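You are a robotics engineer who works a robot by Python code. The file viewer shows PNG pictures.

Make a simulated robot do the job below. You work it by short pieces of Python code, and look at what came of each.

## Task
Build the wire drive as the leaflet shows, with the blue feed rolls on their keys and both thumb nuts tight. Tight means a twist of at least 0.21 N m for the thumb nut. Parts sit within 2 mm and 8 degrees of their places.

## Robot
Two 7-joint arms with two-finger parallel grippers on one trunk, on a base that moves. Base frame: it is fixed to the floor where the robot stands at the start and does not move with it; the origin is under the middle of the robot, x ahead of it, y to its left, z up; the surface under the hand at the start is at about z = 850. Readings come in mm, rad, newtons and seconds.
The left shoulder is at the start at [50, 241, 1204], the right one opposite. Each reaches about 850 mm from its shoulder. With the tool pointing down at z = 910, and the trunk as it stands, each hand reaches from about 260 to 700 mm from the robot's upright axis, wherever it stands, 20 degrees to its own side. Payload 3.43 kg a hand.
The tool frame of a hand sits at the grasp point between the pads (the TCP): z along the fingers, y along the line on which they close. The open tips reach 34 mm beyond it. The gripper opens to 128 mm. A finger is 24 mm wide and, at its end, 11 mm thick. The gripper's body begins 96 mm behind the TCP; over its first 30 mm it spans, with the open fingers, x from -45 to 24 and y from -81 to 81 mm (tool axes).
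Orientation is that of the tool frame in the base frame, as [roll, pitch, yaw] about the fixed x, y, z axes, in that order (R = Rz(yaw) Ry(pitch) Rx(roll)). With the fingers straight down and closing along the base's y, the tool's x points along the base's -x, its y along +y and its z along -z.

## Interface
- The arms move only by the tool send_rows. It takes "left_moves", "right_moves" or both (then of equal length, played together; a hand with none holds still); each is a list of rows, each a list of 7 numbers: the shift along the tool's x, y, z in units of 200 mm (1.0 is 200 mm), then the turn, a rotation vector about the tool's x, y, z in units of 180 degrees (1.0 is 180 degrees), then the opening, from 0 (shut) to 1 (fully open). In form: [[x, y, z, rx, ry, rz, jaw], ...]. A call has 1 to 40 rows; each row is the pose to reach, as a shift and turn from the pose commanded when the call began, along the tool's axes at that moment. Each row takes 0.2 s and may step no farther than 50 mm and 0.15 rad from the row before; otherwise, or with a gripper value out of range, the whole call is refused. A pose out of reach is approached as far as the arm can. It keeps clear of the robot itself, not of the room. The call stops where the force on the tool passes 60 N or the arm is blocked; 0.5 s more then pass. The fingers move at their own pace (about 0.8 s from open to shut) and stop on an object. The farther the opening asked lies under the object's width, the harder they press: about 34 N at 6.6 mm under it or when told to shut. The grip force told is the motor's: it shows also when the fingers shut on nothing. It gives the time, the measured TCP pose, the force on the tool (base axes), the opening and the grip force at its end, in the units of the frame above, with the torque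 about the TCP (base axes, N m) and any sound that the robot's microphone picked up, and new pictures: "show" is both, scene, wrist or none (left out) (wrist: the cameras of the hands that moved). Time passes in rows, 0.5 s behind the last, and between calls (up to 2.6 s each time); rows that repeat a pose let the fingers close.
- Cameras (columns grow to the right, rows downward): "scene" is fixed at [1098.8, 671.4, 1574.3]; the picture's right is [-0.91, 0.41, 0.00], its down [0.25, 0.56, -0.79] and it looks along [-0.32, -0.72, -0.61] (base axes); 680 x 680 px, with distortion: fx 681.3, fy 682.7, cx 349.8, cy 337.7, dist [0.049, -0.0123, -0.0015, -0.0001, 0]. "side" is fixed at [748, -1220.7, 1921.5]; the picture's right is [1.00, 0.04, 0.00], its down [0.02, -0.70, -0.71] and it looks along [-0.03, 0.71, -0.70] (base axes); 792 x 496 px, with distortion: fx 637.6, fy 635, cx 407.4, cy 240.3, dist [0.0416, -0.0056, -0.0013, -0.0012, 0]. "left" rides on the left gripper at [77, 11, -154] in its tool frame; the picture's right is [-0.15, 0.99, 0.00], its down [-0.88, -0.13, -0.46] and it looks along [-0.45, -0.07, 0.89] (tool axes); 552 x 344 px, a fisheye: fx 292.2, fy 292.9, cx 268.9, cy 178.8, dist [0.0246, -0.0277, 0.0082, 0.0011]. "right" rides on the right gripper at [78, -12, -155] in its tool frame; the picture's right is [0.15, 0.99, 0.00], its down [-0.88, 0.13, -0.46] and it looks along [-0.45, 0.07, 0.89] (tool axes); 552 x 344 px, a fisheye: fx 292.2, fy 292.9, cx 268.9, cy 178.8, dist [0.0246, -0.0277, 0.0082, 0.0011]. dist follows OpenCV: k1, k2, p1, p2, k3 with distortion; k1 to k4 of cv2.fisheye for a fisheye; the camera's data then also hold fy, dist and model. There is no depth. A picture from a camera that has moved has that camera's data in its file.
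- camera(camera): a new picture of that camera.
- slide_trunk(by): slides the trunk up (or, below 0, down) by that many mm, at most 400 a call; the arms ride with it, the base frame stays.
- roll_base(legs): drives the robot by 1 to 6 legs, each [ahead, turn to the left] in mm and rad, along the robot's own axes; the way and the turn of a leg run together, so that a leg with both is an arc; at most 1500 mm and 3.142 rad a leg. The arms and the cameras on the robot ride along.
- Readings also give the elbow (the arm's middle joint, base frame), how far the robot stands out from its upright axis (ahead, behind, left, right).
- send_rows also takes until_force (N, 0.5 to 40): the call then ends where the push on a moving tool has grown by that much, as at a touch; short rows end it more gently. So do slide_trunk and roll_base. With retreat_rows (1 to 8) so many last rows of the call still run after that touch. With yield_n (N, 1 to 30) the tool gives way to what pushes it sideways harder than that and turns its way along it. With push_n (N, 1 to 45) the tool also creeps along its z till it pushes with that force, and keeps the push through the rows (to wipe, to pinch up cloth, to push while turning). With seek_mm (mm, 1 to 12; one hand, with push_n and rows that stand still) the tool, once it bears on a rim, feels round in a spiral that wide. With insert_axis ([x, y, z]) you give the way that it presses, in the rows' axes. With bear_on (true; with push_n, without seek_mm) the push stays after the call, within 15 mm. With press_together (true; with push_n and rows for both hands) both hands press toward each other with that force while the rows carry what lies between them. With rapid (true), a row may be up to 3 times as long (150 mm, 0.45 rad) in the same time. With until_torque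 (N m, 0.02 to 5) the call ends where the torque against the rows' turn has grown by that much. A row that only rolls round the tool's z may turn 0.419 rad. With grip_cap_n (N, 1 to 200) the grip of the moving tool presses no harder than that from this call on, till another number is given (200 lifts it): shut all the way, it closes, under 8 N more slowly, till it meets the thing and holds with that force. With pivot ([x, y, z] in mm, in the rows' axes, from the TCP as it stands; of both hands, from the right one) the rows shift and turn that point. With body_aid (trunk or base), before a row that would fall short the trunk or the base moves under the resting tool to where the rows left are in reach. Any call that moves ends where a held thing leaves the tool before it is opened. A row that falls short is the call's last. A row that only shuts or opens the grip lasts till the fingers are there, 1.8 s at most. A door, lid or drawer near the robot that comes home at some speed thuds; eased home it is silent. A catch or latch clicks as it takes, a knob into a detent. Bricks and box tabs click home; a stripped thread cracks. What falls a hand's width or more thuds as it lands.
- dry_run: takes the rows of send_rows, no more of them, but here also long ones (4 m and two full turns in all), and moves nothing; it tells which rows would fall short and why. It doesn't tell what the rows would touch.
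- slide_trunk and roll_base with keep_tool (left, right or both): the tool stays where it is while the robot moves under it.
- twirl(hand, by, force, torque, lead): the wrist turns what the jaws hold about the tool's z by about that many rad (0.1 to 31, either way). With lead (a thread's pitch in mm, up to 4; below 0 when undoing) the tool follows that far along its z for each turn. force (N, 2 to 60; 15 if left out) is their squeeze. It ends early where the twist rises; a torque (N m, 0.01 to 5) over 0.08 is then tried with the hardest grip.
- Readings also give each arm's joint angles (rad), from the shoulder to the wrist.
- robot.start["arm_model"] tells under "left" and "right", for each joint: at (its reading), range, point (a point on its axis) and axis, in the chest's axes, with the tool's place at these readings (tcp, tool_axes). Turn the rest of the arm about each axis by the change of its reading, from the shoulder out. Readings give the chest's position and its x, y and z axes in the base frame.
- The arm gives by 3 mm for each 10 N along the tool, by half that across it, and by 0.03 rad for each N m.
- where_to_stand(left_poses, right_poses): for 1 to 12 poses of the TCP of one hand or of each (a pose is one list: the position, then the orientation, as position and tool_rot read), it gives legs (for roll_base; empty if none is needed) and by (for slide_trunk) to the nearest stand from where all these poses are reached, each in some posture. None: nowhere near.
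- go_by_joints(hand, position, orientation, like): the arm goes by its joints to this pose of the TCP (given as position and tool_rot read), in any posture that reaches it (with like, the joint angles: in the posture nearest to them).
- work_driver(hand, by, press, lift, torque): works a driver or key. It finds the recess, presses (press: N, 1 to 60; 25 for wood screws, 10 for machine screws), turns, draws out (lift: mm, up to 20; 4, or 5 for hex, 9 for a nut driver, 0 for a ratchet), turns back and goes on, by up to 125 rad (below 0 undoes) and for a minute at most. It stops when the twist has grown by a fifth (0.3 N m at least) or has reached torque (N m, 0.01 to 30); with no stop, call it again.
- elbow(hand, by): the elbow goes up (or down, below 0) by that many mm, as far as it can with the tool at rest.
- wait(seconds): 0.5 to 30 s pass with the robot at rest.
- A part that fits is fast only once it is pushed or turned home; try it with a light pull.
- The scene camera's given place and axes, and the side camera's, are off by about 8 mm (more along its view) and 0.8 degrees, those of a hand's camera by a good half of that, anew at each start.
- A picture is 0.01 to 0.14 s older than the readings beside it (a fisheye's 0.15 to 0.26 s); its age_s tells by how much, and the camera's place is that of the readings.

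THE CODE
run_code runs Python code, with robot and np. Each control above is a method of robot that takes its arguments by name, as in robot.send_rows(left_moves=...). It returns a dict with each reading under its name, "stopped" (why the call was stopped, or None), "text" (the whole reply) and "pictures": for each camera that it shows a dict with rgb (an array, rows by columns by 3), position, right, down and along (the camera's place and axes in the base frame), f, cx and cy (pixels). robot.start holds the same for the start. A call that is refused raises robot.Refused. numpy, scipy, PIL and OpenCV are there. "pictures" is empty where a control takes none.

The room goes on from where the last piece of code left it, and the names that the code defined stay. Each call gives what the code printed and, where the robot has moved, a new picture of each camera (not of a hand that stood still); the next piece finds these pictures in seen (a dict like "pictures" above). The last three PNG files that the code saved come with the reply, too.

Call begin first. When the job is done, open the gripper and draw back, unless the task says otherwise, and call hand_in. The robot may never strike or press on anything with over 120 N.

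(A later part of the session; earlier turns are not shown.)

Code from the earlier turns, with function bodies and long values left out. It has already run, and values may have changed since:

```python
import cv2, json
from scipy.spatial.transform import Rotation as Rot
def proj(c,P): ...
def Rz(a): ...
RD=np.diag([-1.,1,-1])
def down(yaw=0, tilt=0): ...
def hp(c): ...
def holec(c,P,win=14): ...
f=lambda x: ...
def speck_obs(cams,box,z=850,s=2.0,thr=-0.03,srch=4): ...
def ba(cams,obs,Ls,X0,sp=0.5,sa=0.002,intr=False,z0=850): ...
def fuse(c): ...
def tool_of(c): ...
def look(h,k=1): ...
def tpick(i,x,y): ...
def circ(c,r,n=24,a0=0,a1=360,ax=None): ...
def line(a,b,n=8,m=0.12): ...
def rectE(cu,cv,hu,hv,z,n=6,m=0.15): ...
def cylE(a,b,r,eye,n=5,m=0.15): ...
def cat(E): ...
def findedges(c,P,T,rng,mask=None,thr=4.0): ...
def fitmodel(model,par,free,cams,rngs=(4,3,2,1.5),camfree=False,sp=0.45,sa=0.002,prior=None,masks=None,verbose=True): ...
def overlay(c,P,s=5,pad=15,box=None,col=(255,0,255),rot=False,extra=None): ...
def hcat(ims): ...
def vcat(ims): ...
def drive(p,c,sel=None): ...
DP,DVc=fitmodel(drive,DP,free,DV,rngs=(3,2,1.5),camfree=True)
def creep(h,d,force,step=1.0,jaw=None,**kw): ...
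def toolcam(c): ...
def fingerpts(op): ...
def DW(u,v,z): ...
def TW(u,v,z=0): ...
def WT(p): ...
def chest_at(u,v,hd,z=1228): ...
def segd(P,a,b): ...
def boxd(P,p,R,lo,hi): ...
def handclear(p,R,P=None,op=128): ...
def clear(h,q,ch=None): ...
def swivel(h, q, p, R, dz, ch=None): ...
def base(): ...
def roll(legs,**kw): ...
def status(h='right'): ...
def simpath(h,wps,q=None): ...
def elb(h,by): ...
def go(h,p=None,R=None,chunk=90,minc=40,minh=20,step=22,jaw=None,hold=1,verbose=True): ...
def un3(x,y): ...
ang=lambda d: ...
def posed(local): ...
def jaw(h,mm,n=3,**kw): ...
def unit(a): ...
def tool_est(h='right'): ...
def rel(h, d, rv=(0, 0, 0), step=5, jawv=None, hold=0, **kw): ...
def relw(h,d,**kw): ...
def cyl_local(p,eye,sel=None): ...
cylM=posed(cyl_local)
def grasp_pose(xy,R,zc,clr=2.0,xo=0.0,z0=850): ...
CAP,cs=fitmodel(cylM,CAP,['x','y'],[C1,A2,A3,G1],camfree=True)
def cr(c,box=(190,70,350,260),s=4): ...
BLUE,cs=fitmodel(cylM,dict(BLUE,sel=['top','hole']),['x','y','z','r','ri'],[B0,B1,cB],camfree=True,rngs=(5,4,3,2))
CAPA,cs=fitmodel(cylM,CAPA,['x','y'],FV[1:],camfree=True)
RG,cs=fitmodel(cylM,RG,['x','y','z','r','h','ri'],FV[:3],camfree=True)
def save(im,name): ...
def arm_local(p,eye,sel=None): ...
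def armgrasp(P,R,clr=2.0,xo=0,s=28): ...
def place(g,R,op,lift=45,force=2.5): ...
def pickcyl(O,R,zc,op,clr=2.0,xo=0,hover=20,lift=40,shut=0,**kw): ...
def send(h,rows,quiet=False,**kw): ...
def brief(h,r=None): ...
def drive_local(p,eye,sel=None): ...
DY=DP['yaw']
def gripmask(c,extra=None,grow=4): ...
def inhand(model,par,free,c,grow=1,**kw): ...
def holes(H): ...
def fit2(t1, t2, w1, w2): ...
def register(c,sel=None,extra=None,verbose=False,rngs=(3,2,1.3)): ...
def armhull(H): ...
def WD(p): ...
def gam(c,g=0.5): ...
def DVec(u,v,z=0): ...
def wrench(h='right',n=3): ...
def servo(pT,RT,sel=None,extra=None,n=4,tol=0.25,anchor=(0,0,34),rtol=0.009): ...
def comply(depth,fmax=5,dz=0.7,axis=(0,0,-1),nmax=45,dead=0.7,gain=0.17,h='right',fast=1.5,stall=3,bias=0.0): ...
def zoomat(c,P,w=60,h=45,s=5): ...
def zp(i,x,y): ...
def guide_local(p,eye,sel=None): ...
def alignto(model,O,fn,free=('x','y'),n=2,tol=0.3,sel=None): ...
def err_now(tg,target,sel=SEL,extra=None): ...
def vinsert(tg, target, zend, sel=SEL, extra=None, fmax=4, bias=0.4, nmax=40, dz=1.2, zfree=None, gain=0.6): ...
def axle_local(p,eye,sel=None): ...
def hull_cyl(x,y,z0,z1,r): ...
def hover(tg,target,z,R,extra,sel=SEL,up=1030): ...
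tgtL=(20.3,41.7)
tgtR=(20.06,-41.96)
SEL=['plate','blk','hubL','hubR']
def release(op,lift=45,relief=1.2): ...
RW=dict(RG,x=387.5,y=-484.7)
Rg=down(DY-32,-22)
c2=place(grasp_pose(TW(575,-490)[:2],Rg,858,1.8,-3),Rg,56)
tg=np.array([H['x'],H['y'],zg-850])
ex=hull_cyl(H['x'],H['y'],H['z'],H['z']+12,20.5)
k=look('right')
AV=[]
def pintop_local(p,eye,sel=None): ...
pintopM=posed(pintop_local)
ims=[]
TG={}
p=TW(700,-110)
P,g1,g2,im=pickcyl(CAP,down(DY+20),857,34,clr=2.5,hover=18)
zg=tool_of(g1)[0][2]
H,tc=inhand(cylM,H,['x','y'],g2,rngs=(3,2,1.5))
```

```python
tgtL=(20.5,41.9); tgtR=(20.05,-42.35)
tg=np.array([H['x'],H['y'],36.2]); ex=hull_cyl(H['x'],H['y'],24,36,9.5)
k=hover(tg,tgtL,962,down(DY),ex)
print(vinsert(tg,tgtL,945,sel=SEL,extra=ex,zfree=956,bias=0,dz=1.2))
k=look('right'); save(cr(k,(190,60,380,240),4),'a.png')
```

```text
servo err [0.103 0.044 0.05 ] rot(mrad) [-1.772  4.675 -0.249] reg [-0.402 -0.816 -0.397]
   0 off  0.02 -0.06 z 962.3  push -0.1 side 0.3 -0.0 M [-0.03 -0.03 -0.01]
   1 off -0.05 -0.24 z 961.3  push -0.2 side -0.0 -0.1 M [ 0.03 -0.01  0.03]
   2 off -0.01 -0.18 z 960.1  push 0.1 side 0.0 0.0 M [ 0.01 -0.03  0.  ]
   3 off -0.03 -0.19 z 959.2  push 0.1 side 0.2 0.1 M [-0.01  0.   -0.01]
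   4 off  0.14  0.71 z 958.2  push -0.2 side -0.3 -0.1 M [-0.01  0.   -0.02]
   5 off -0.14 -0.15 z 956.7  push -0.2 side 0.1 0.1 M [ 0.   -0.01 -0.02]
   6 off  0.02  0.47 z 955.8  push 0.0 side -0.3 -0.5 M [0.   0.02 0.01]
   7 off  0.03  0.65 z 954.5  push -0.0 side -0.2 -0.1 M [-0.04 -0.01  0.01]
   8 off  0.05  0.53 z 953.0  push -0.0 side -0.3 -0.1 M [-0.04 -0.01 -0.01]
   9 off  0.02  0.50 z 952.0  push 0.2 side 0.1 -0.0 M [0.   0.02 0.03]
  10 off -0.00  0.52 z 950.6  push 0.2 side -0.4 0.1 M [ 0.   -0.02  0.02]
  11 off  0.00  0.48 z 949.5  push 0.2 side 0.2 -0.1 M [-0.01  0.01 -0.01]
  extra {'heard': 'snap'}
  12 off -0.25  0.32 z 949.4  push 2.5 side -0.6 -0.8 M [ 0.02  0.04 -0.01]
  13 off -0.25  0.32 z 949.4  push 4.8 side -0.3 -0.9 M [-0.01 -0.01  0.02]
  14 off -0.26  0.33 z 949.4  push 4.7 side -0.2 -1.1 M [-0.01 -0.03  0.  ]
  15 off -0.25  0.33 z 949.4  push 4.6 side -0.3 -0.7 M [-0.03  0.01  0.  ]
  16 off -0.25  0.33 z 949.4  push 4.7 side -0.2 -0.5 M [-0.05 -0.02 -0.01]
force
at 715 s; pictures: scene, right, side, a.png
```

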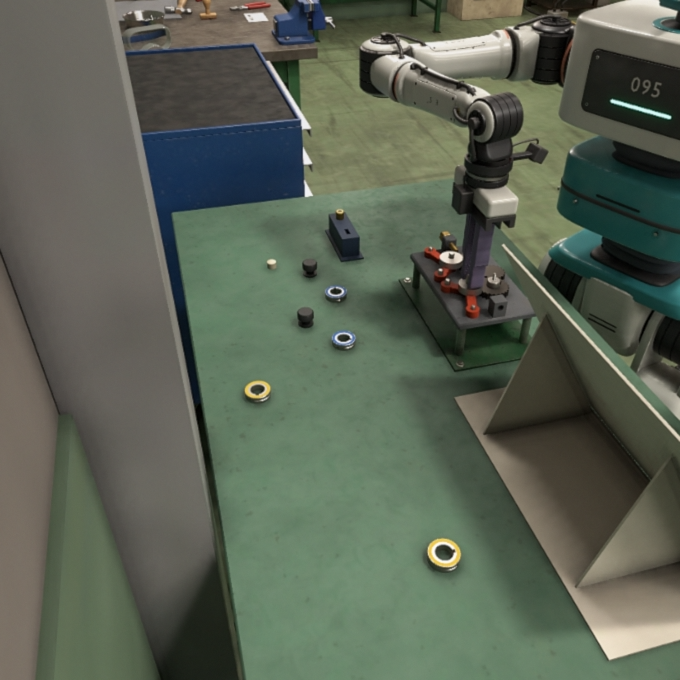

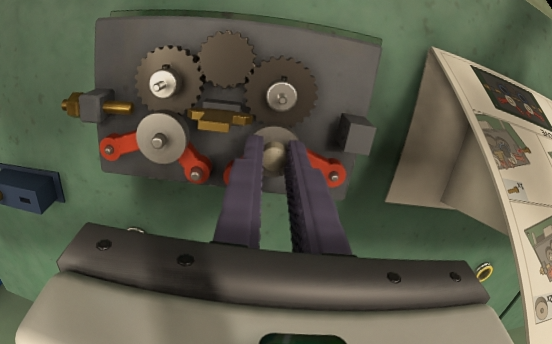

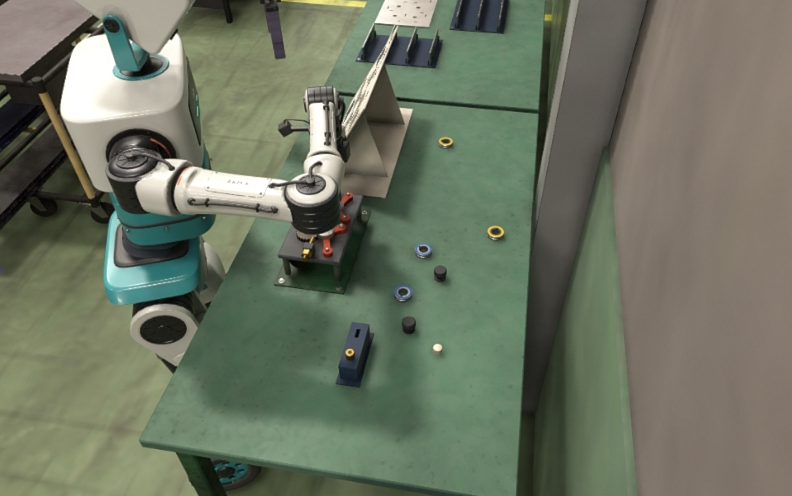

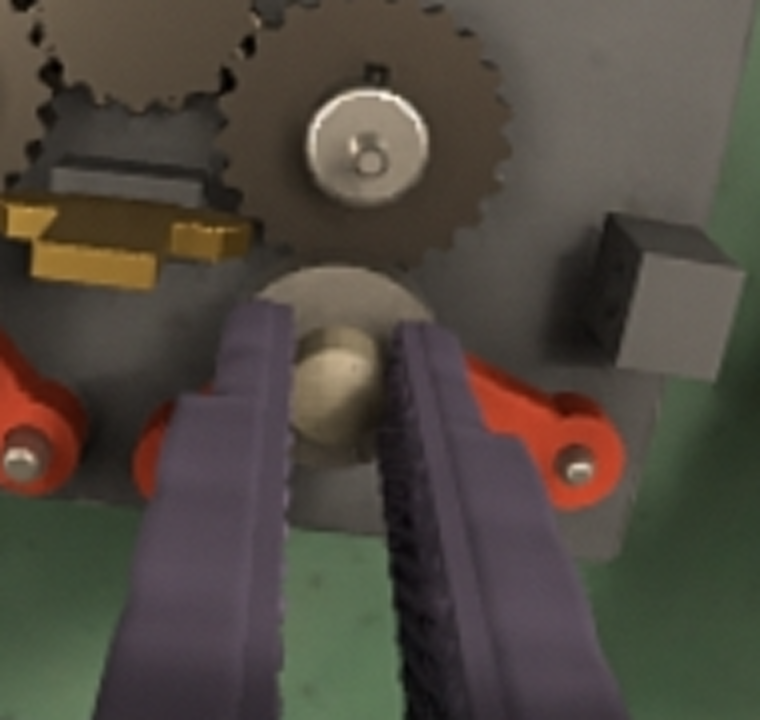

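```python
r=relw('right',(0,0,-2.4),step=0.8,hold=4); e,k=err_now(tg,(*tgtL,0),SEL,ex); print(e)
release(26,50,relief=3.6)
p=TW(825,-335); CAPA.update(x=p[0],y=p[1])
go('right',TW(720,-250,1010),down(DY),verbose=False)
P,g1,g2,im=pickcyl(CAPA,down(DY+10),857,34,clr=2.5,hover=18)
zg=tool_of(g1)[0][2]; print(zg)
H=dict(CAP,R0=RD,x=0,y=0,z=zg-862+0.3,yaw=0)
H,tc=inhand(cylM,H,['x','y'],g2,rngs=(3,2,1.5))
save(hcat([im,overlay(gam(tc,.8),cylM(H,tc)[0],8)]),'b.png')
tg=np.array([H['x'],np.clip(H['y'],-0.1,0.3),zg-850+0.3]); ex=hull_cyl(H['x'],H['y'],24,36,9.5)
k=hover(tg,tgtR,962,down(DY),ex)
print(vinsert(tg,tgtR,945,sel=SEL,extra=ex,zfree=956,bias=0,dz=1.2))
k=look('right'); save(cr(k,(190,60,380,240),4),'a.png')
```

```text
right p [ 528.5 -113.7  985.9] z [ 0.008 -0.001 -1.   ] yaw -8.2 F [-0.32, -0.91, 9.33] M [-0.05, 0.05, 0.0] open 16.9 gf 33.7 
[ -0.274   0.375 949.356]
x=769.71(0.11) y=-447.06(0.10) | n 40 med|r| 0.18
corr [  0.432  -1.178 -18.159]
right p [ 770.1 -447.8  888.4] z [-0.003 -0.002 -1.   ] yaw 1.7 F [0.3, -0.03, -0.03] M [-0.02, 0.03, 0.02] open 16.7 gf 34.0 
right p [ 769.4 -448.3  927.6] z [-0.003 -0.002 -1.   ] yaw 1.6 F [-0.37, 0.08, -0.04] M [0.03, -0.04, -0.01] open 16.7 gf 33.6 
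887.3781359102015
x=-0.59(0.12) y=0.01(0.27) | n 16 med|r| 0.17
  servo err [-0.101  0.019 -0.562] rot(mrad) [-2.034  2.509  1.77 ] reg [-0.36   0.852 -0.262]
   0 off  0.04  0.16 z 962.7  push 0.3 side -0.0 0.1 M [0.02 0.   0.03]
   1 off -0.00  0.21 z 961.6  push -0.1 side -0.4 0.0 M [ 0.    0.01 -0.01]
   2 off -0.01  0.28 z 960.1  push 0.0 side -0.2 -0.0 M [0.01 0.   0.01]
   3 off  0.05  0.21 z 958.9  push -0.0 side 0.2 0.0 M [0.03 0.02 0.03]
   4 off  0.06  0.07 z 958.0  push -0.0 side -0.3 0.4 M [0.02 0.01 0.01]
   5 off  0.11  0.11 z 956.6  push -0.3 side 0.3 0.0 M [-0.03  0.04  0.01]
   6 off  0.13  0.06 z 955.8  push -0.1 side 0.2 0.1 M [ 0.01 -0.02 -0.03]
   7 off  0.19  0.06 z 954.4  push -0.1 side -0.6 0.3 M [ 0.01 -0.02  0.01]
   8 off  0.11  0.04 z 953.5  push -0.3 side 0.2 0.2 M [ 0.03 -0.03 -0.02]
   9 off  0.18  0.15 z 951.8  push 0.0 side -0.2 -0.1 M [0.03 0.01 0.03]
  10 off  0.18  0.03 z 950.8  push 0.2 side 0.0 0.1 M [ 0.    0.01 -0.01]
  11 off  0.14 -0.15 z 949.7  push 0.1 side -0.1 -0.1 M [ 0.   -0.02  0.02]
  12 off  0.20  0.06 z 948.0  push 0.3 side -0.0 0.2 M [ 0.01  0.04 -0.02]
  extra {'heard': 'snap'}
  13 off  0.06  0.29 z 948.2  push 2.7 side 0.2 -0.0 M [0.02 0.03 0.01]
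  14 off  0.07  0.30 z 948.2  push 4.9 side -0.0 -0.5 M [-0.03  0.05 -0.02]
  15 off  0.08  0.30 z 948.2  push 4.5 side -0.2 -0.6 M [-0.02  0.03 -0.01]
  16 off  0.08  0.31 z 948.2  push 4.5 side -0.0 -0.6 M [0.01 0.02 0.02]
  17 off  0.09  0.31 z 948.2  push 4.7 side -0.1 -0.7 M [-0.01  0.04  0.  ]
force
at 761 s; pictures: scene, right, side, b.png, a.png
```

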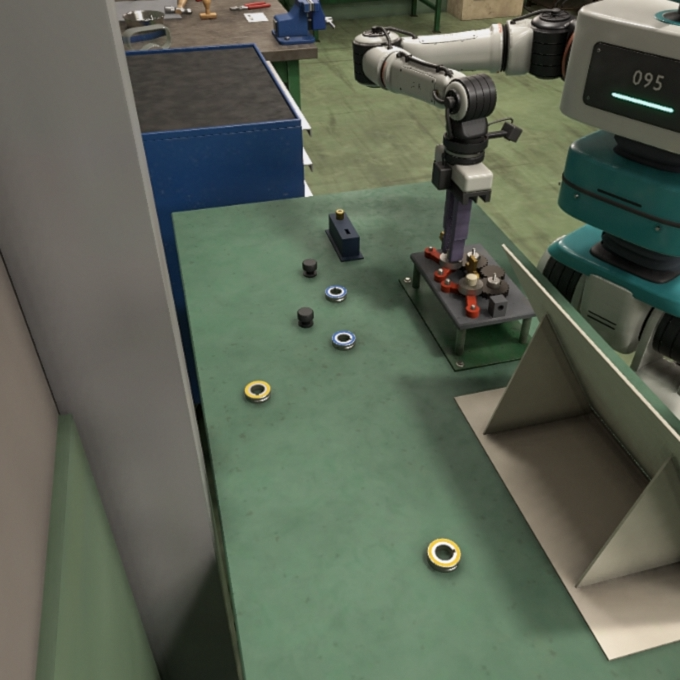

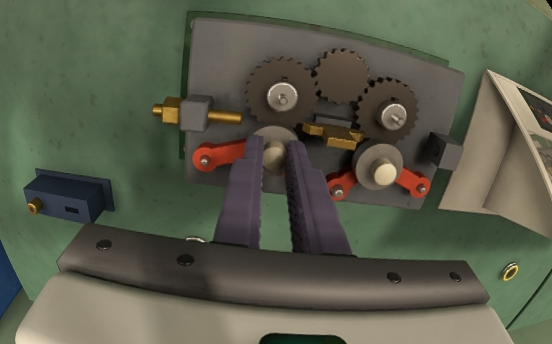

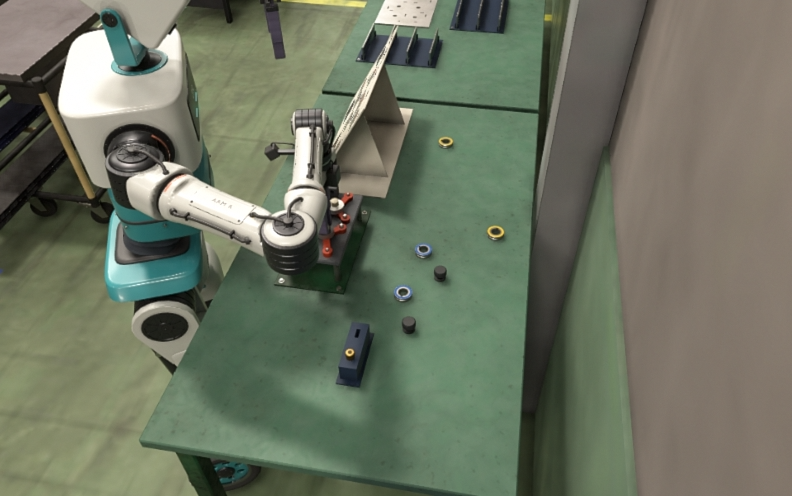

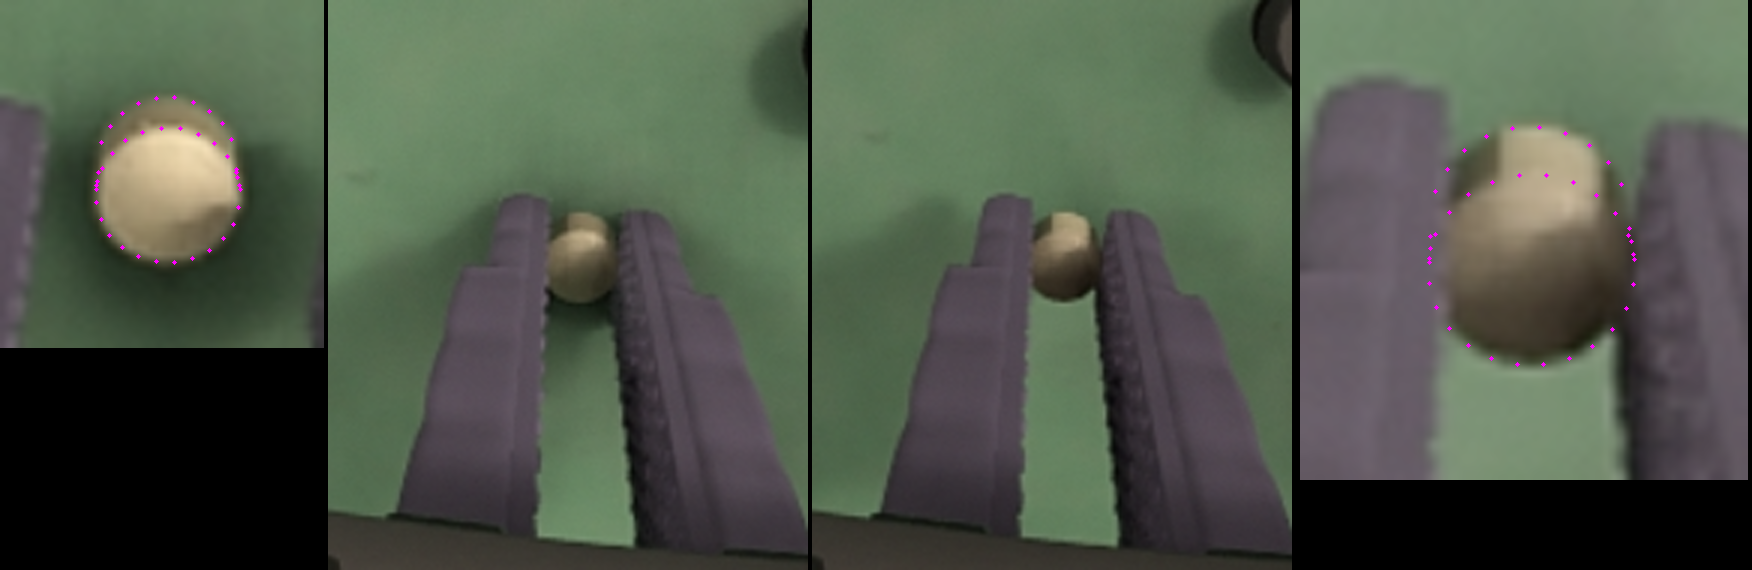

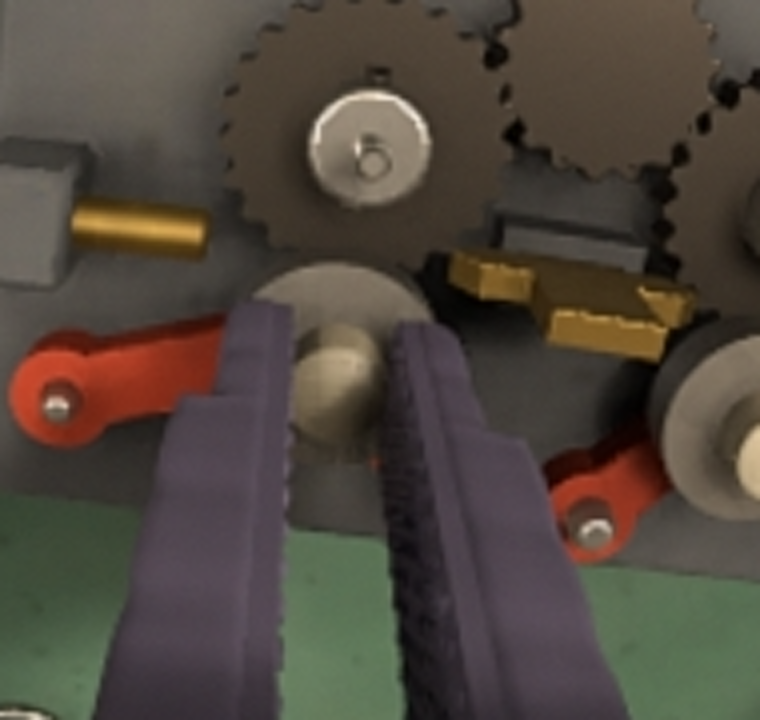

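```python
r=relw('right',(0,0,-2.4),step=0.8,hold=4)
release(26,55,relief=3.6)
KV={}
for s in(-1,1):
    go('right',DW(15,s*42+14,1008),down(DY),jaw=1.0,hold=3,verbose=False); KV[s]=register(look('right'),SEL)
def topD(c,u,v,z,hw=22,s=14,yaw=None):
    # top view in drive axes: up=+u, left=+v
    a=np.arange(-hw*s,hw*s)/s; V,U=np.meshgrid(-a,-a); P=np.array([DW(u,v,z)])+np.c_[U.ravel(),V.ravel(),0*U.ravel()]@Rz(DY).T
    uv=proj(c,P).astype(np.float32).reshape(*U.shape,2); im=cv2.remap(c['rgb'],uv[...,0],uv[...,1],cv2.INTER_CUBIC)
    return im
ims=[]
for s in(1,-1):
    im=topD(gam(KV[s],0.6),DP['hu'],s*DP['hv'],943,18,18).copy(); n=im.shape[0]//2
    for r_ in range(0,2*n,12): cv2.circle(im,(n,r_),1,(255,0,255),-1)
    ims.append(im)
save(hcat(ims),'a.png')
go('right',DW(150,-20,1010),down(DY+20),verbose=False)
BVs=[]
for u,v in[(775,-60),(755,-195)]:
    go('right',TW(u,v,925),down(DY),hold=3,verbose=False); BVs.append(look('right'))
BL=[]; ims=[]
for c,(u,v) in zip(BVs,[(750,-63),(730,-200)]):
    p=TW(u,v); B=dict(BLUE,x=p[0],y=p[1],z=862,r=20,ri=10.6,sel=['top','hole'])
    B,_=fitmodel(cylM,B,['x','y'],[c],rngs=(7,5,3,2)); B,_=fitmodel(cylM,B,['x','y','r','ri'],[c],rngs=(2,1.5)); BL.append(B)
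    q=WD([B['x'],B['y'],0]); ims+=[overlay(c,cylM(B,c)[0],7,pad=6),topD(c,q[0],q[1],862,22,11)]
save(hcat(ims),'b.png')
```

```text
right p [ 517.5 -197.8  986.8] z [ 0.004 -0.003 -1.   ] yaw -8.2 F [-0.88, -1.36, 9.26] M [0.01, 0.03, 0.01] open 16.7 gf 33.9 
x=735.25(0.17) y=-166.64(0.17) | n 39 med|r| 0.83
x=735.41(0.11) y=-166.59(0.11) r=19.25(0.10) ri=11.06(0.12) | n 39 med|r| 0.17
x=692.63(0.16) y=-301.00(0.14) | n 40 med|r| 0.82
x=692.73(0.11) y=-300.69(0.10) r=19.37(0.10) ri=11.03(0.11) | n 40 med|r| 0.14
at 777 s; pictures: scene, right, side, a.png, b.png
```

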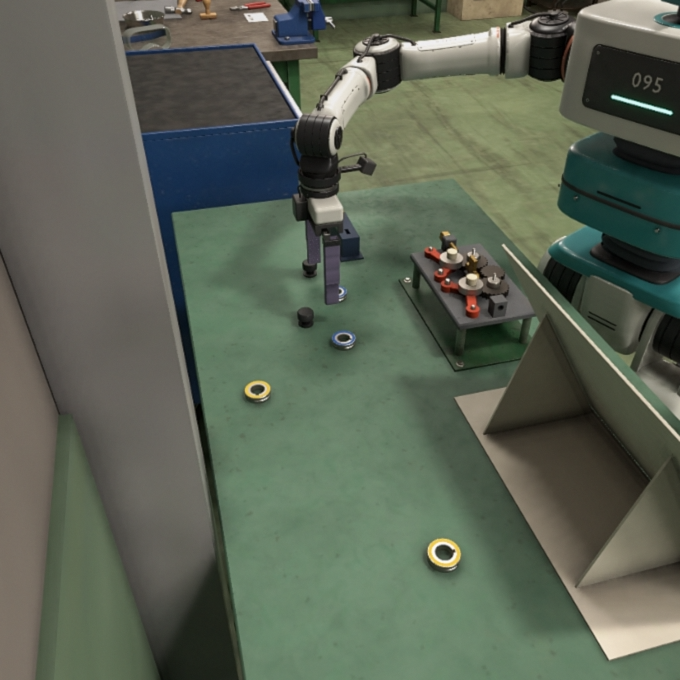

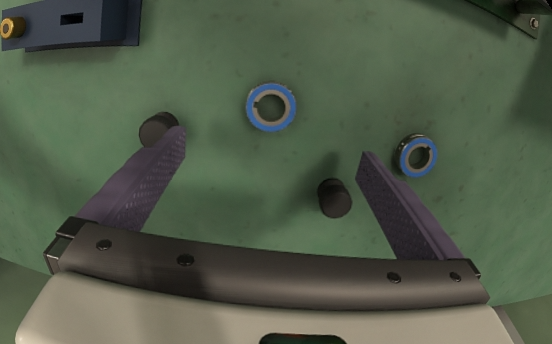

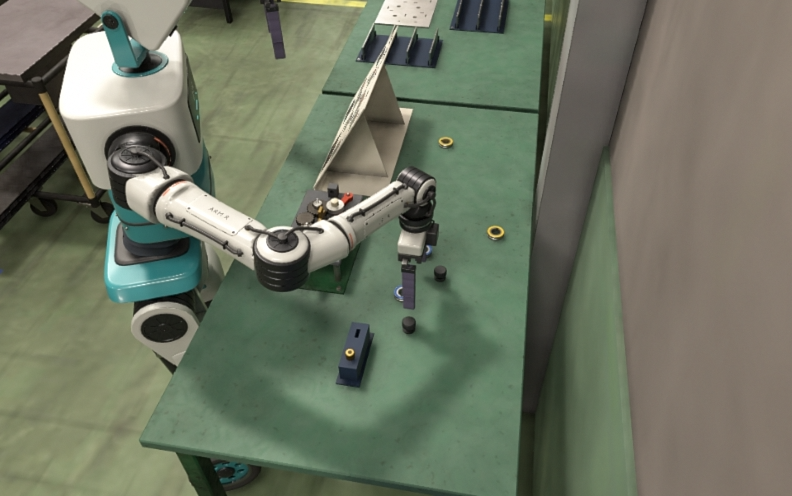

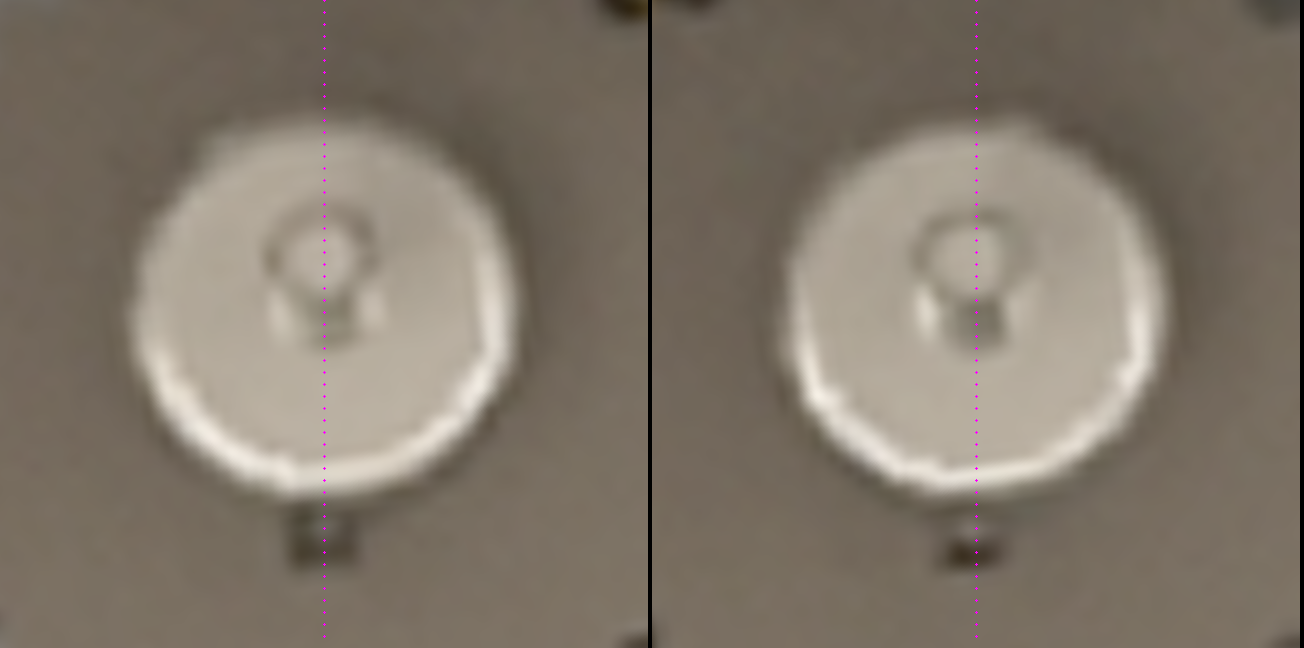

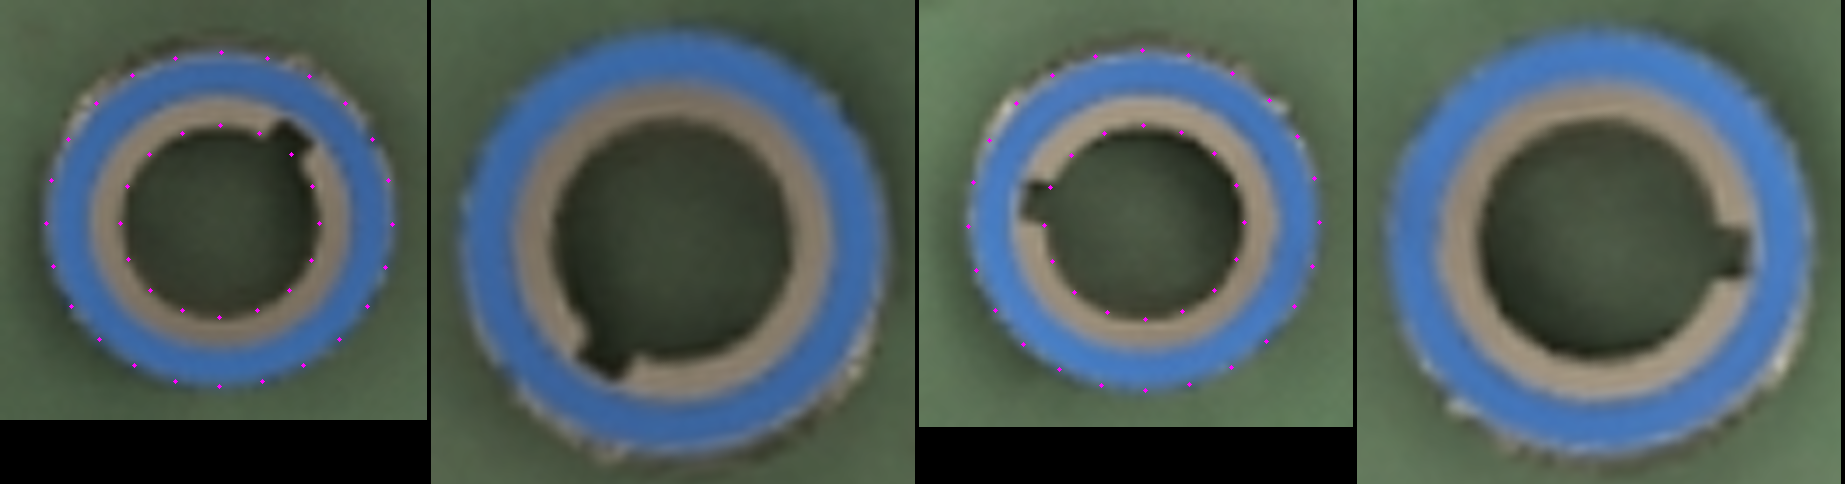

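```python
def blue_local(p,eye,sel=None):
    E={'out':[circ((0,0,0),p['r'],24)],'mid':[circ((0,0,0),p['rm'],20,20,340)],'hole':[circ((0,0,0),p['ri'],18,25,335)],
       'key':[line((11.4,s*p['kw'],0),(13.2,s*p['kw'],0),4,0.1) for s in(1,-1)]}
    return cat([e for k in E if sel is None or k in sel for e in E[k]])
blueM=posed(blue_local)
def pickblue(B,kang):
    O=dict(x=B['x'],y=B['y'],z=862,yaw=DY+kang,r=19.3,rm=14.5,ri=11.05,kw=2.5)
    R=down(O['yaw']+180); g=np.array([O['x'],O['y'],886.5])
    go('right',g+[0,0,70],R,jaw=56/128,verbose=False); go('right',g+[0,0,18],R,hold=3,verbose=False)
    c=look('right'); c['mask']=gripmask(c,grow=1); O,_=fitmodel(blueM,O,['x','y'],[c],rngs=(3,2)); O,_=fitmodel(blueM,O,['x','y','yaw','kw','rm'],[c],rngs=(2,1.5,1.2))
    tp,tR=tool_of(c); d=np.array([O['x'],O['y'],886.5])-tp; rv=Rot.from_matrix(tR.T@down(O['yaw']+180)).as_rotvec(); print(d,rv); assert np.linalg.norm(d[:2])<4
    r=rel('right',tR.T@d,rv,step=3,until_force=4,quiet=True); assert not r['stopped']
    jaw('right',0,6); g1=look('right'); zg=tool_of(g1)[0][2]
    relw('right',(0,0,40),step=8,hold=2); g2=look('right')
    H=dict(O,R0=RD,x=0,y=0,z=zg-862+0.2,yaw=180); ims=[overlay(c,blueM(O,c)[0],7,pad=6)]
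    for g_ in(g1,g2):
        H,tc=inhand(blueM,H,['x','y'],g_,rngs=(3,2),verbose=False); H,tc=inhand(blueM,H,['x','y','yaw'],g_,rngs=(2,1.5,1.2)); ims.append(overlay(tc,blueM(H,tc)[0],8,pad=6))
    save(hcat(ims),'b.png'); return H,zg
go('right',TW(750,-120,980),None,verbose=False)
H,zg=pickblue(BL[0],150.3); print(zg)
```

```text
x=736.14(0.08) y=-166.18(0.08) | n 70 med|r| 0.20
x=736.14(0.09) y=-166.23(0.09) yaw=141.51(0.75) kw=2.24(0.14) rm=14.60(0.10) | n 70 med|r| 0.12
[ -0.713   0.421 -16.937] [ 0.002 -0.001  0.017]
right p [ 735.8 -166.3  887.5] z [ 0.006 -0.    -1.   ] yaw -38.5 F [0.03, 0.07, 0.13] M [0.01, -0.03, 0.02] open 38.4 gf 34.3 
right p [ 735.2 -167.6  929.1] z [ 0.006 -0.    -1.   ] yaw -38.5 F [0.33, -0.33, -0.52] M [0.0, -0.05, 0.0] open 38.4 gf 34.0 
x=0.44(0.09) y=0.01(0.08) yaw=179.43(0.71) | n 63 med|r| 0.11
x=0.46(0.09) y=0.01(0.09) yaw=179.36(0.78) | n 62 med|r| 0.14
886.9856546084147
at 786 s; pictures: scene, right, side, b.png
```

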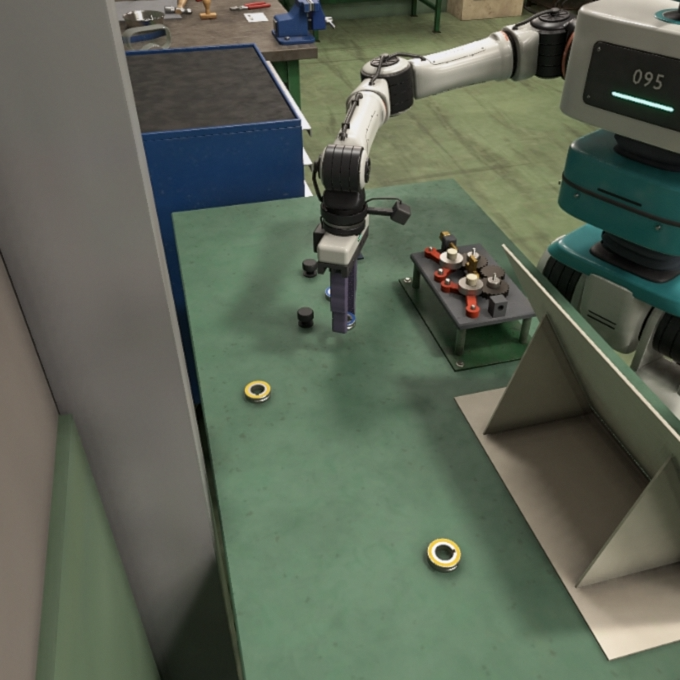

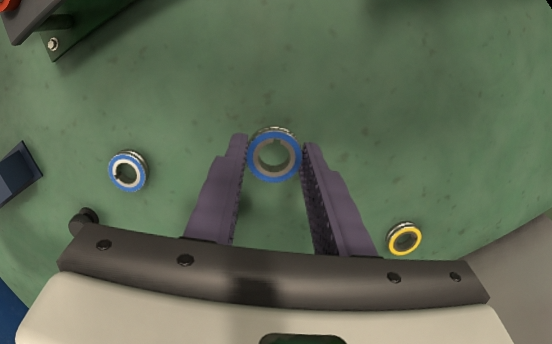

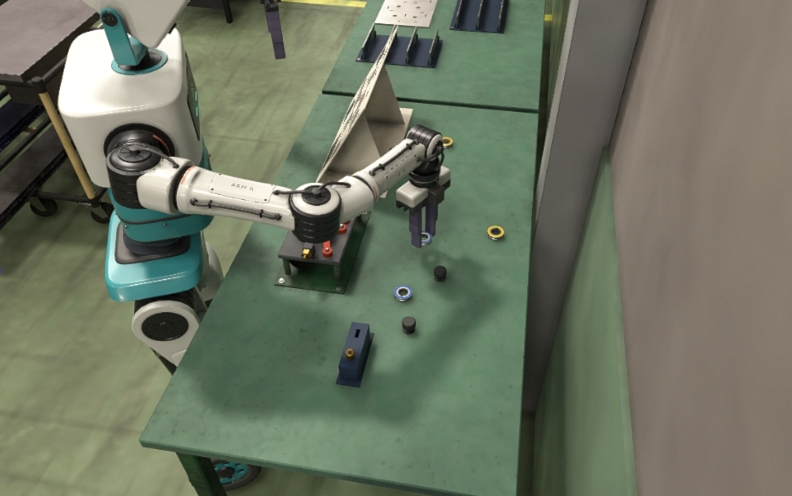

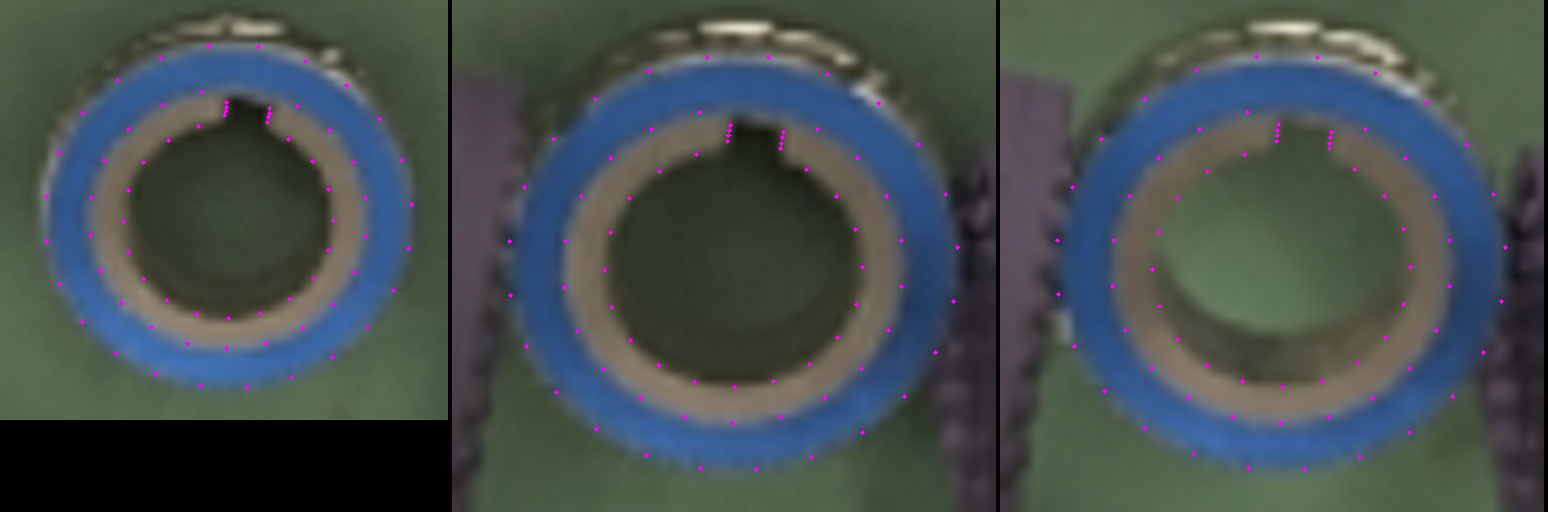

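```python
tg=np.array([H['x'],H['y'],zg-850]); ex=hull_cyl(H['x'],H['y'],H['z'],H['z']+12,20.5)
hubL=(-20.8,41.9); hubR=(-20.8,-41.9)
RT=down(DY+180-H['yaw'])
k=hover(tg,hubL,964,RT,ex); status()
relw('right',(0,0,-11),step=2,until_force=4)
print(vinsert(tg,hubL,933,sel=SEL,extra=ex,zfree=945.5,bias=0.7,dz=1.0))
k=look('right'); save(cr(k,(190,60,380,240),5),'a.png')
```

```text
servo err [ 0.568 -0.345  0.75 ] rot(mrad) [-0.475 -2.645 -2.472] reg [-0.305 -0.489  0.077]
  servo err [ 0.374 -0.251  0.07 ] rot(mrad) [ 0.785 -1.354 -2.418] reg [0.326 0.593 0.166]
  servo err [-0.623  0.183  0.43 ] rot(mrad) [ 0.26  -0.914 -2.357] reg [0.249 0.293 0.245]
  q [ 1.518  0.468 -1.461  2.028  1.567 -1.669  1.988] m 0.34 elbow [ 606. -319. 1207.] clear [395. 172.  72.] tcp(T) [ 500.4  -38.7 1000.6] chest z 1220.4
right p [ 489.4 -109.6  990.8] z [-0.002  0.001 -1.   ] yaw -7.5 F [-0.6, -0.2, -0.7] M [-0.01, -0.01, 0.01] open 38.4 gf 34.2 
   0 off  0.31  0.23 z 953.3  push 0.4 side -0.0 -0.2 M [ 0.   -0.02 -0.02]
   1 off  0.36 -0.88 z 951.6  push 0.1 side 0.2 -0.0 M [ 0.04  0.04 -0.01]
   2 off -0.45  0.14 z 951.1  push 0.2 side -0.2 -0.2 M [-0.01  0.   -0.01]
   3 off -0.34  0.09 z 950.8  push 0.0 side -0.0 0.4 M [ 0.04 -0.02  0.02]
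   4 off -0.20  0.19 z 948.9  push -0.3 side -0.0 0.1 M [-0.01 -0.05  0.02]
   5 off -0.15  0.05 z 948.7  push 0.1 side -0.1 0.2 M [ 0.01 -0.02 -0.01]
   6 off  0.14 -0.19 z 946.5  push -0.3 side 0.2 -0.1 M [-0.03  0.    0.01]
   7 off -0.10  0.15 z 946.7  push 0.1 side -0.1 0.0 M [-0.03  0.02  0.  ]
   8 off  0.05  0.15 z 945.0  push 0.0 side 0.3 -0.0 M [-0.03 -0.01 -0.01]
   9 off -0.04  0.06 z 944.8  push -0.0 side 0.1 0.0 M [0.   0.   0.01]
  10 off -0.01  0.00 z 943.0  push 0.1 side -0.2 -0.2 M [-0.04  0.    0.02]
  11 off -0.04 -0.05 z 941.9  push 0.1 side -0.3 0.0 M [ 0.01 -0.01  0.  ]
  12 off -0.06 -0.01 z 941.7  push 0.2 side 0.1 0.2 M [ 0.   -0.01  0.01]
  13 off  0.18 -0.16 z 939.9  push 0.1 side -0.0 0.4 M [-0.02  0.   -0.07]
  14 off  0.08 -0.23 z 938.8  push -0.1 side -0.1 -0.1 M [0.03 0.   0.  ]
  15 off  0.06 -0.18 z 938.5  push 0.5 side -0.2 -0.2 M [-0.01 -0.01 -0.01]
  16 off  0.02 -0.08 z 937.6  push 1.3 side -0.0 -0.3 M [-0.03 -0.02  0.01]
  17 off  0.04 -0.09 z 937.5  push 3.3 side 0.1 -0.6 M [-0.01 -0.08 -0.02]
  18 off  0.05 -0.06 z 937.5  push 3.3 side -0.4 -0.3 M [-0.01 -0.06 -0.02]
  19 off  0.10 -0.11 z 937.3  push 5.6 side -0.4 -0.6 M [ 0.   -0.1  -0.01]
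  20 off  0.12 -0.11 z 937.3  push 5.3 side -0.2 -1.0 M [ 0.02 -0.11  0.  ]
force
at 819 s; pictures: scene, right, side, a.png
```

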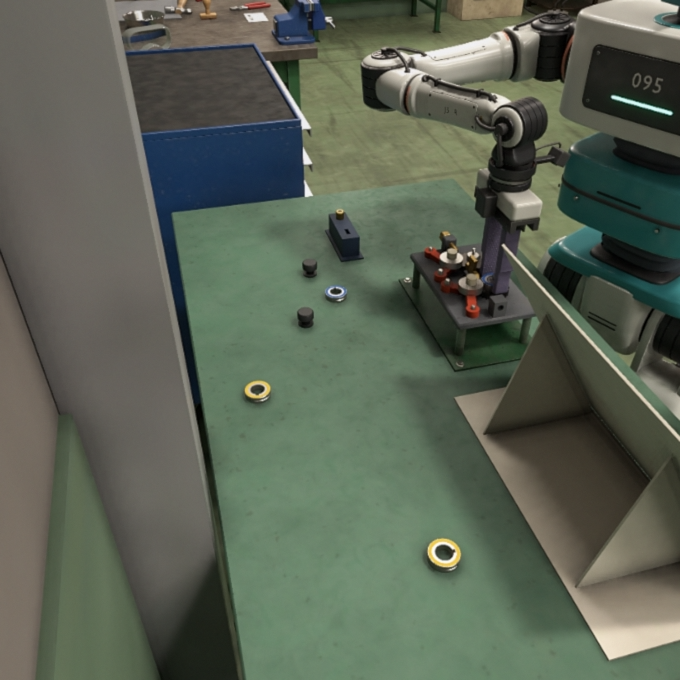

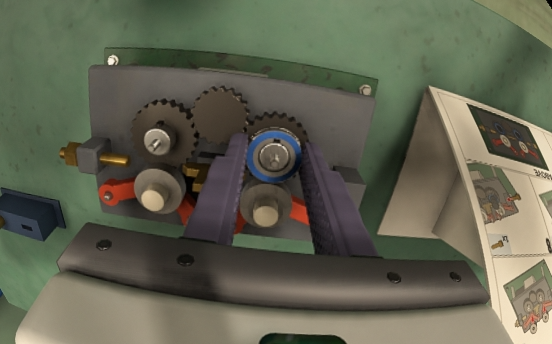

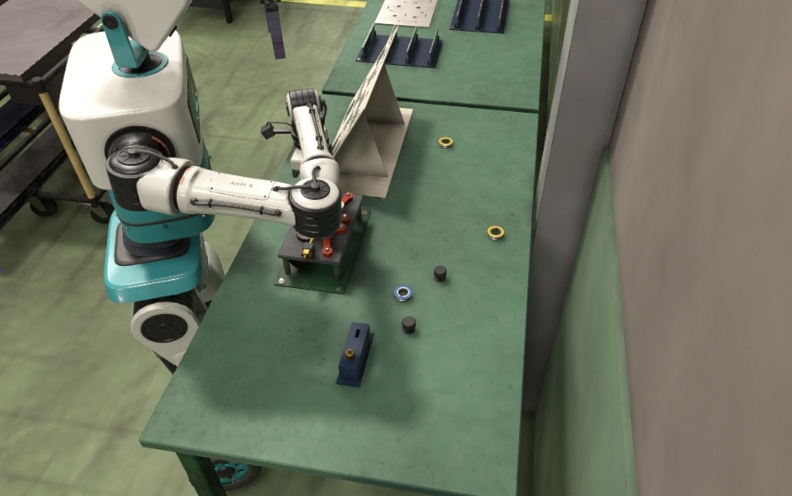

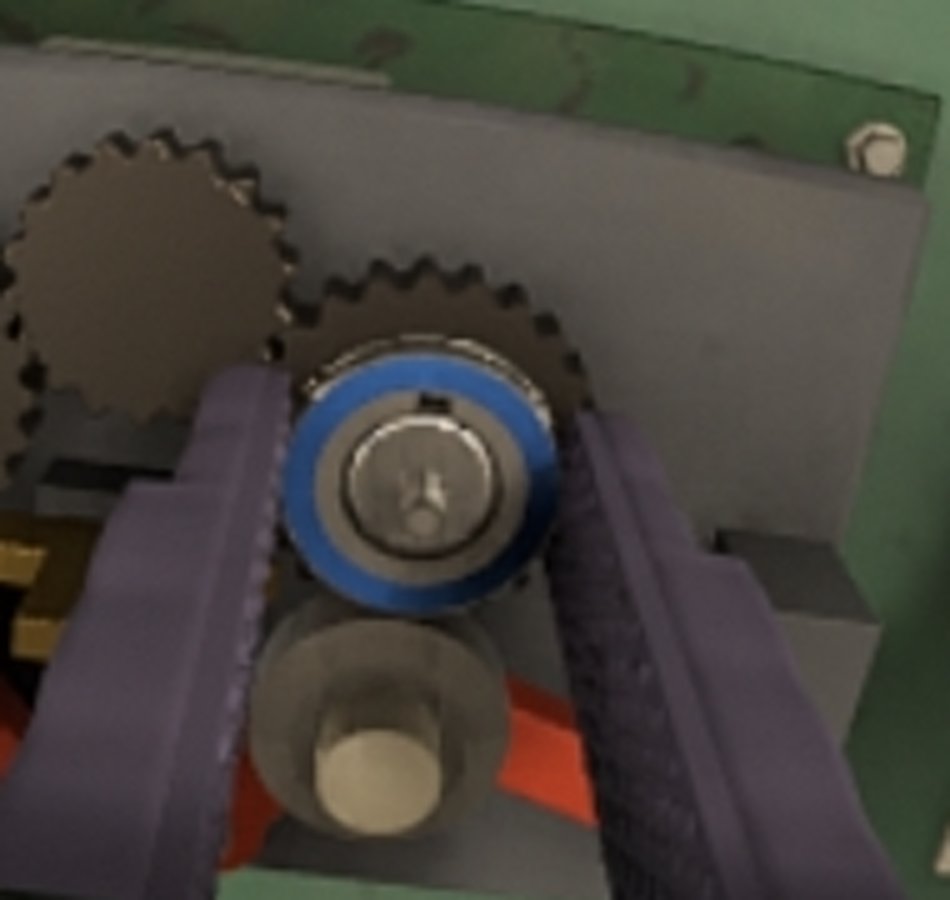

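```python
release(45,60)
go('right',TW(700,-180,1020),down(DY+60),verbose=False)
H,zg=pickblue(BL[1],-94.7); print(zg)
tg=np.array([H['x'],H['y'],zg-850]); ex=hull_cyl(H['x'],H['y'],H['z'],H['z']+12,20.5)
RT=down(DY+180-H['yaw'])
k=hover(tg,hubR,964,RT,ex); status()
relw('right',(0,0,-11),step=2,until_force=4)
print(vinsert(tg,hubR,933,sel=SEL,extra=ex,zfree=945.5,bias=0.7,dz=1.0))
k=look('right'); save(cr(k,(190,60,380,240),5),'a.png')
```

```text
x=694.99(0.07) y=-301.12(0.09) | n 70 med|r| 0.26
x=695.09(0.09) y=-301.08(0.09) yaw=-104.08(0.73) kw=2.45(0.13) rm=14.62(0.10) | n 70 med|r| 0.13
[  2.479   0.14  -17.452] [0.001 0.001 0.026]
right p [ 695.  -301.5  888.8] z [ 0.006 -0.002 -1.   ] yaw 76.0 F [0.07, -0.04, 0.05] M [0.0, -0.01, -0.01] open 38.4 gf 33.9 
right p [ 694.4 -300.7  927.7] z [ 0.006 -0.002 -1.   ] yaw 76.0 F [0.08, -0.16, -0.32] M [0.02, 0.01, -0.03] open 38.4 gf 34.2 
x=-0.26(0.10) y=0.03(0.10) yaw=179.52(0.76) | n 63 med|r| 0.21
x=-0.27(0.10) y=0.07(0.10) yaw=179.97(1.76) | n 62 med|r| 0.24
888.1746852395182
  servo err [-0.237 -0.415  1.2  ] rot(mrad) [ 4.763 -3.57  -1.198] reg [0.081 0.872 0.639]
  servo err [ 0.037 -0.343  0.29 ] rot(mrad) [ 3.    -4.724 -3.331] reg [-0.118  0.702 -0.469]
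  q [ 1.506  0.75  -1.44   2.279  1.595 -1.665  1.967] m 0.23 elbow [ 599. -406. 1208.] clear [463. 238. 154.] tcp(T) [ 499.2 -122.6 1002.5] chest z 1221.0
right p [ 477.  -191.7  992.5] z [-0.004 -0.    -1.   ] yaw -8.2 F [0.0, 0.3, -0.6] M [-0.05, -0.01, -0.02] open 38.4 gf 34.2 
   0 off -0.20 -0.01 z 953.0  push -0.1 side -0.2 -0.1 M [-0.01  0.    0.01]
   1 off -0.10 -0.26 z 951.8  push 0.1 side 0.3 -0.1 M [ 0.   -0.02  0.01]
   2 off  0.31  0.73 z 951.4  push 0.3 side -0.2 -0.0 M [ 0.01  0.01 -0.01]
   3 off -0.51 -0.45 z 950.3  push 0.0 side -0.3 -0.3 M [0.02 0.03 0.  ]
   4 off -0.07 -0.23 z 949.1  push -0.2 side 0.1 0.2 M [0.01 0.05 0.  ]
   5 off  0.26  0.73 z 948.5  push 0.2 side -0.4 0.1 M [ 0.01 -0.01  0.03]
   6 off -0.39 -0.38 z 947.5  push 0.0 side -0.2 0.2 M [ 0.02  0.01 -0.01]
   7 off -0.17 -0.30 z 945.8  push -0.1 side -0.1 0.2 M [-0.01  0.    0.03]
   8 off  0.32  0.17 z 944.7  push -0.1 side -0.1 0.1 M [0.01 0.   0.01]
   9 off  0.03  0.10 z 943.5  push -0.2 side 0.1 -0.2 M [-0.02  0.01  0.  ]
  10 off  0.01  0.07 z 943.6  push -0.0 side 0.3 -0.2 M [ 0.04 -0.02 -0.03]
  11 off  0.12  0.10 z 942.1  push -0.2 side -0.1 0.0 M [-0.03  0.01  0.  ]
  12 off  0.14  0.02 z 940.7  push 0.1 side -0.2 0.1 M [ 0.01 -0.02  0.02]
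  13 off  0.23 -0.02 z 939.5  push -0.1 side 0.0 -0.1 M [ 0.01  0.02 -0.02]
  14 off  0.33  0.01 z 939.1  push 0.4 side 0.0 0.3 M [ 0.02 -0.02  0.02]
  15 off  0.34  0.10 z 937.7  push 0.1 side 0.1 0.1 M [-0.01  0.01  0.02]
  16 off  0.30  0.00 z 936.6  push -0.1 side -0.1 0.1 M [ 0.    0.02 -0.01]
  17 off -0.02  0.37 z 936.1  push 0.2 side 0.5 -0.1 M [-0.01 -0.02 -0.01]
  18 off -0.22  0.05 z 936.0  push 2.0 side -0.1 0.3 M [-0.06 -0.01  0.01]
  19 off -0.26  0.07 z 935.9  push 3.4 side 0.2 0.1 M [-0.05  0.    0.  ]
  20 off -0.22  0.13 z 935.9  push 6.2 side -0.3 0.2 M [-0.11  0.04 -0.01]
  21 off -0.13  0.12 z 935.9  push 5.8 side -0.3 -0.1 M [-0.12  0.    0.01]
  22 off -0.16  0.13 z 935.9  push 5.9 side -0.3 -0.2 M [-0.12 -0.02  0.  ]
force
at 868 s; pictures: scene, right, side, b.png, a.png
```

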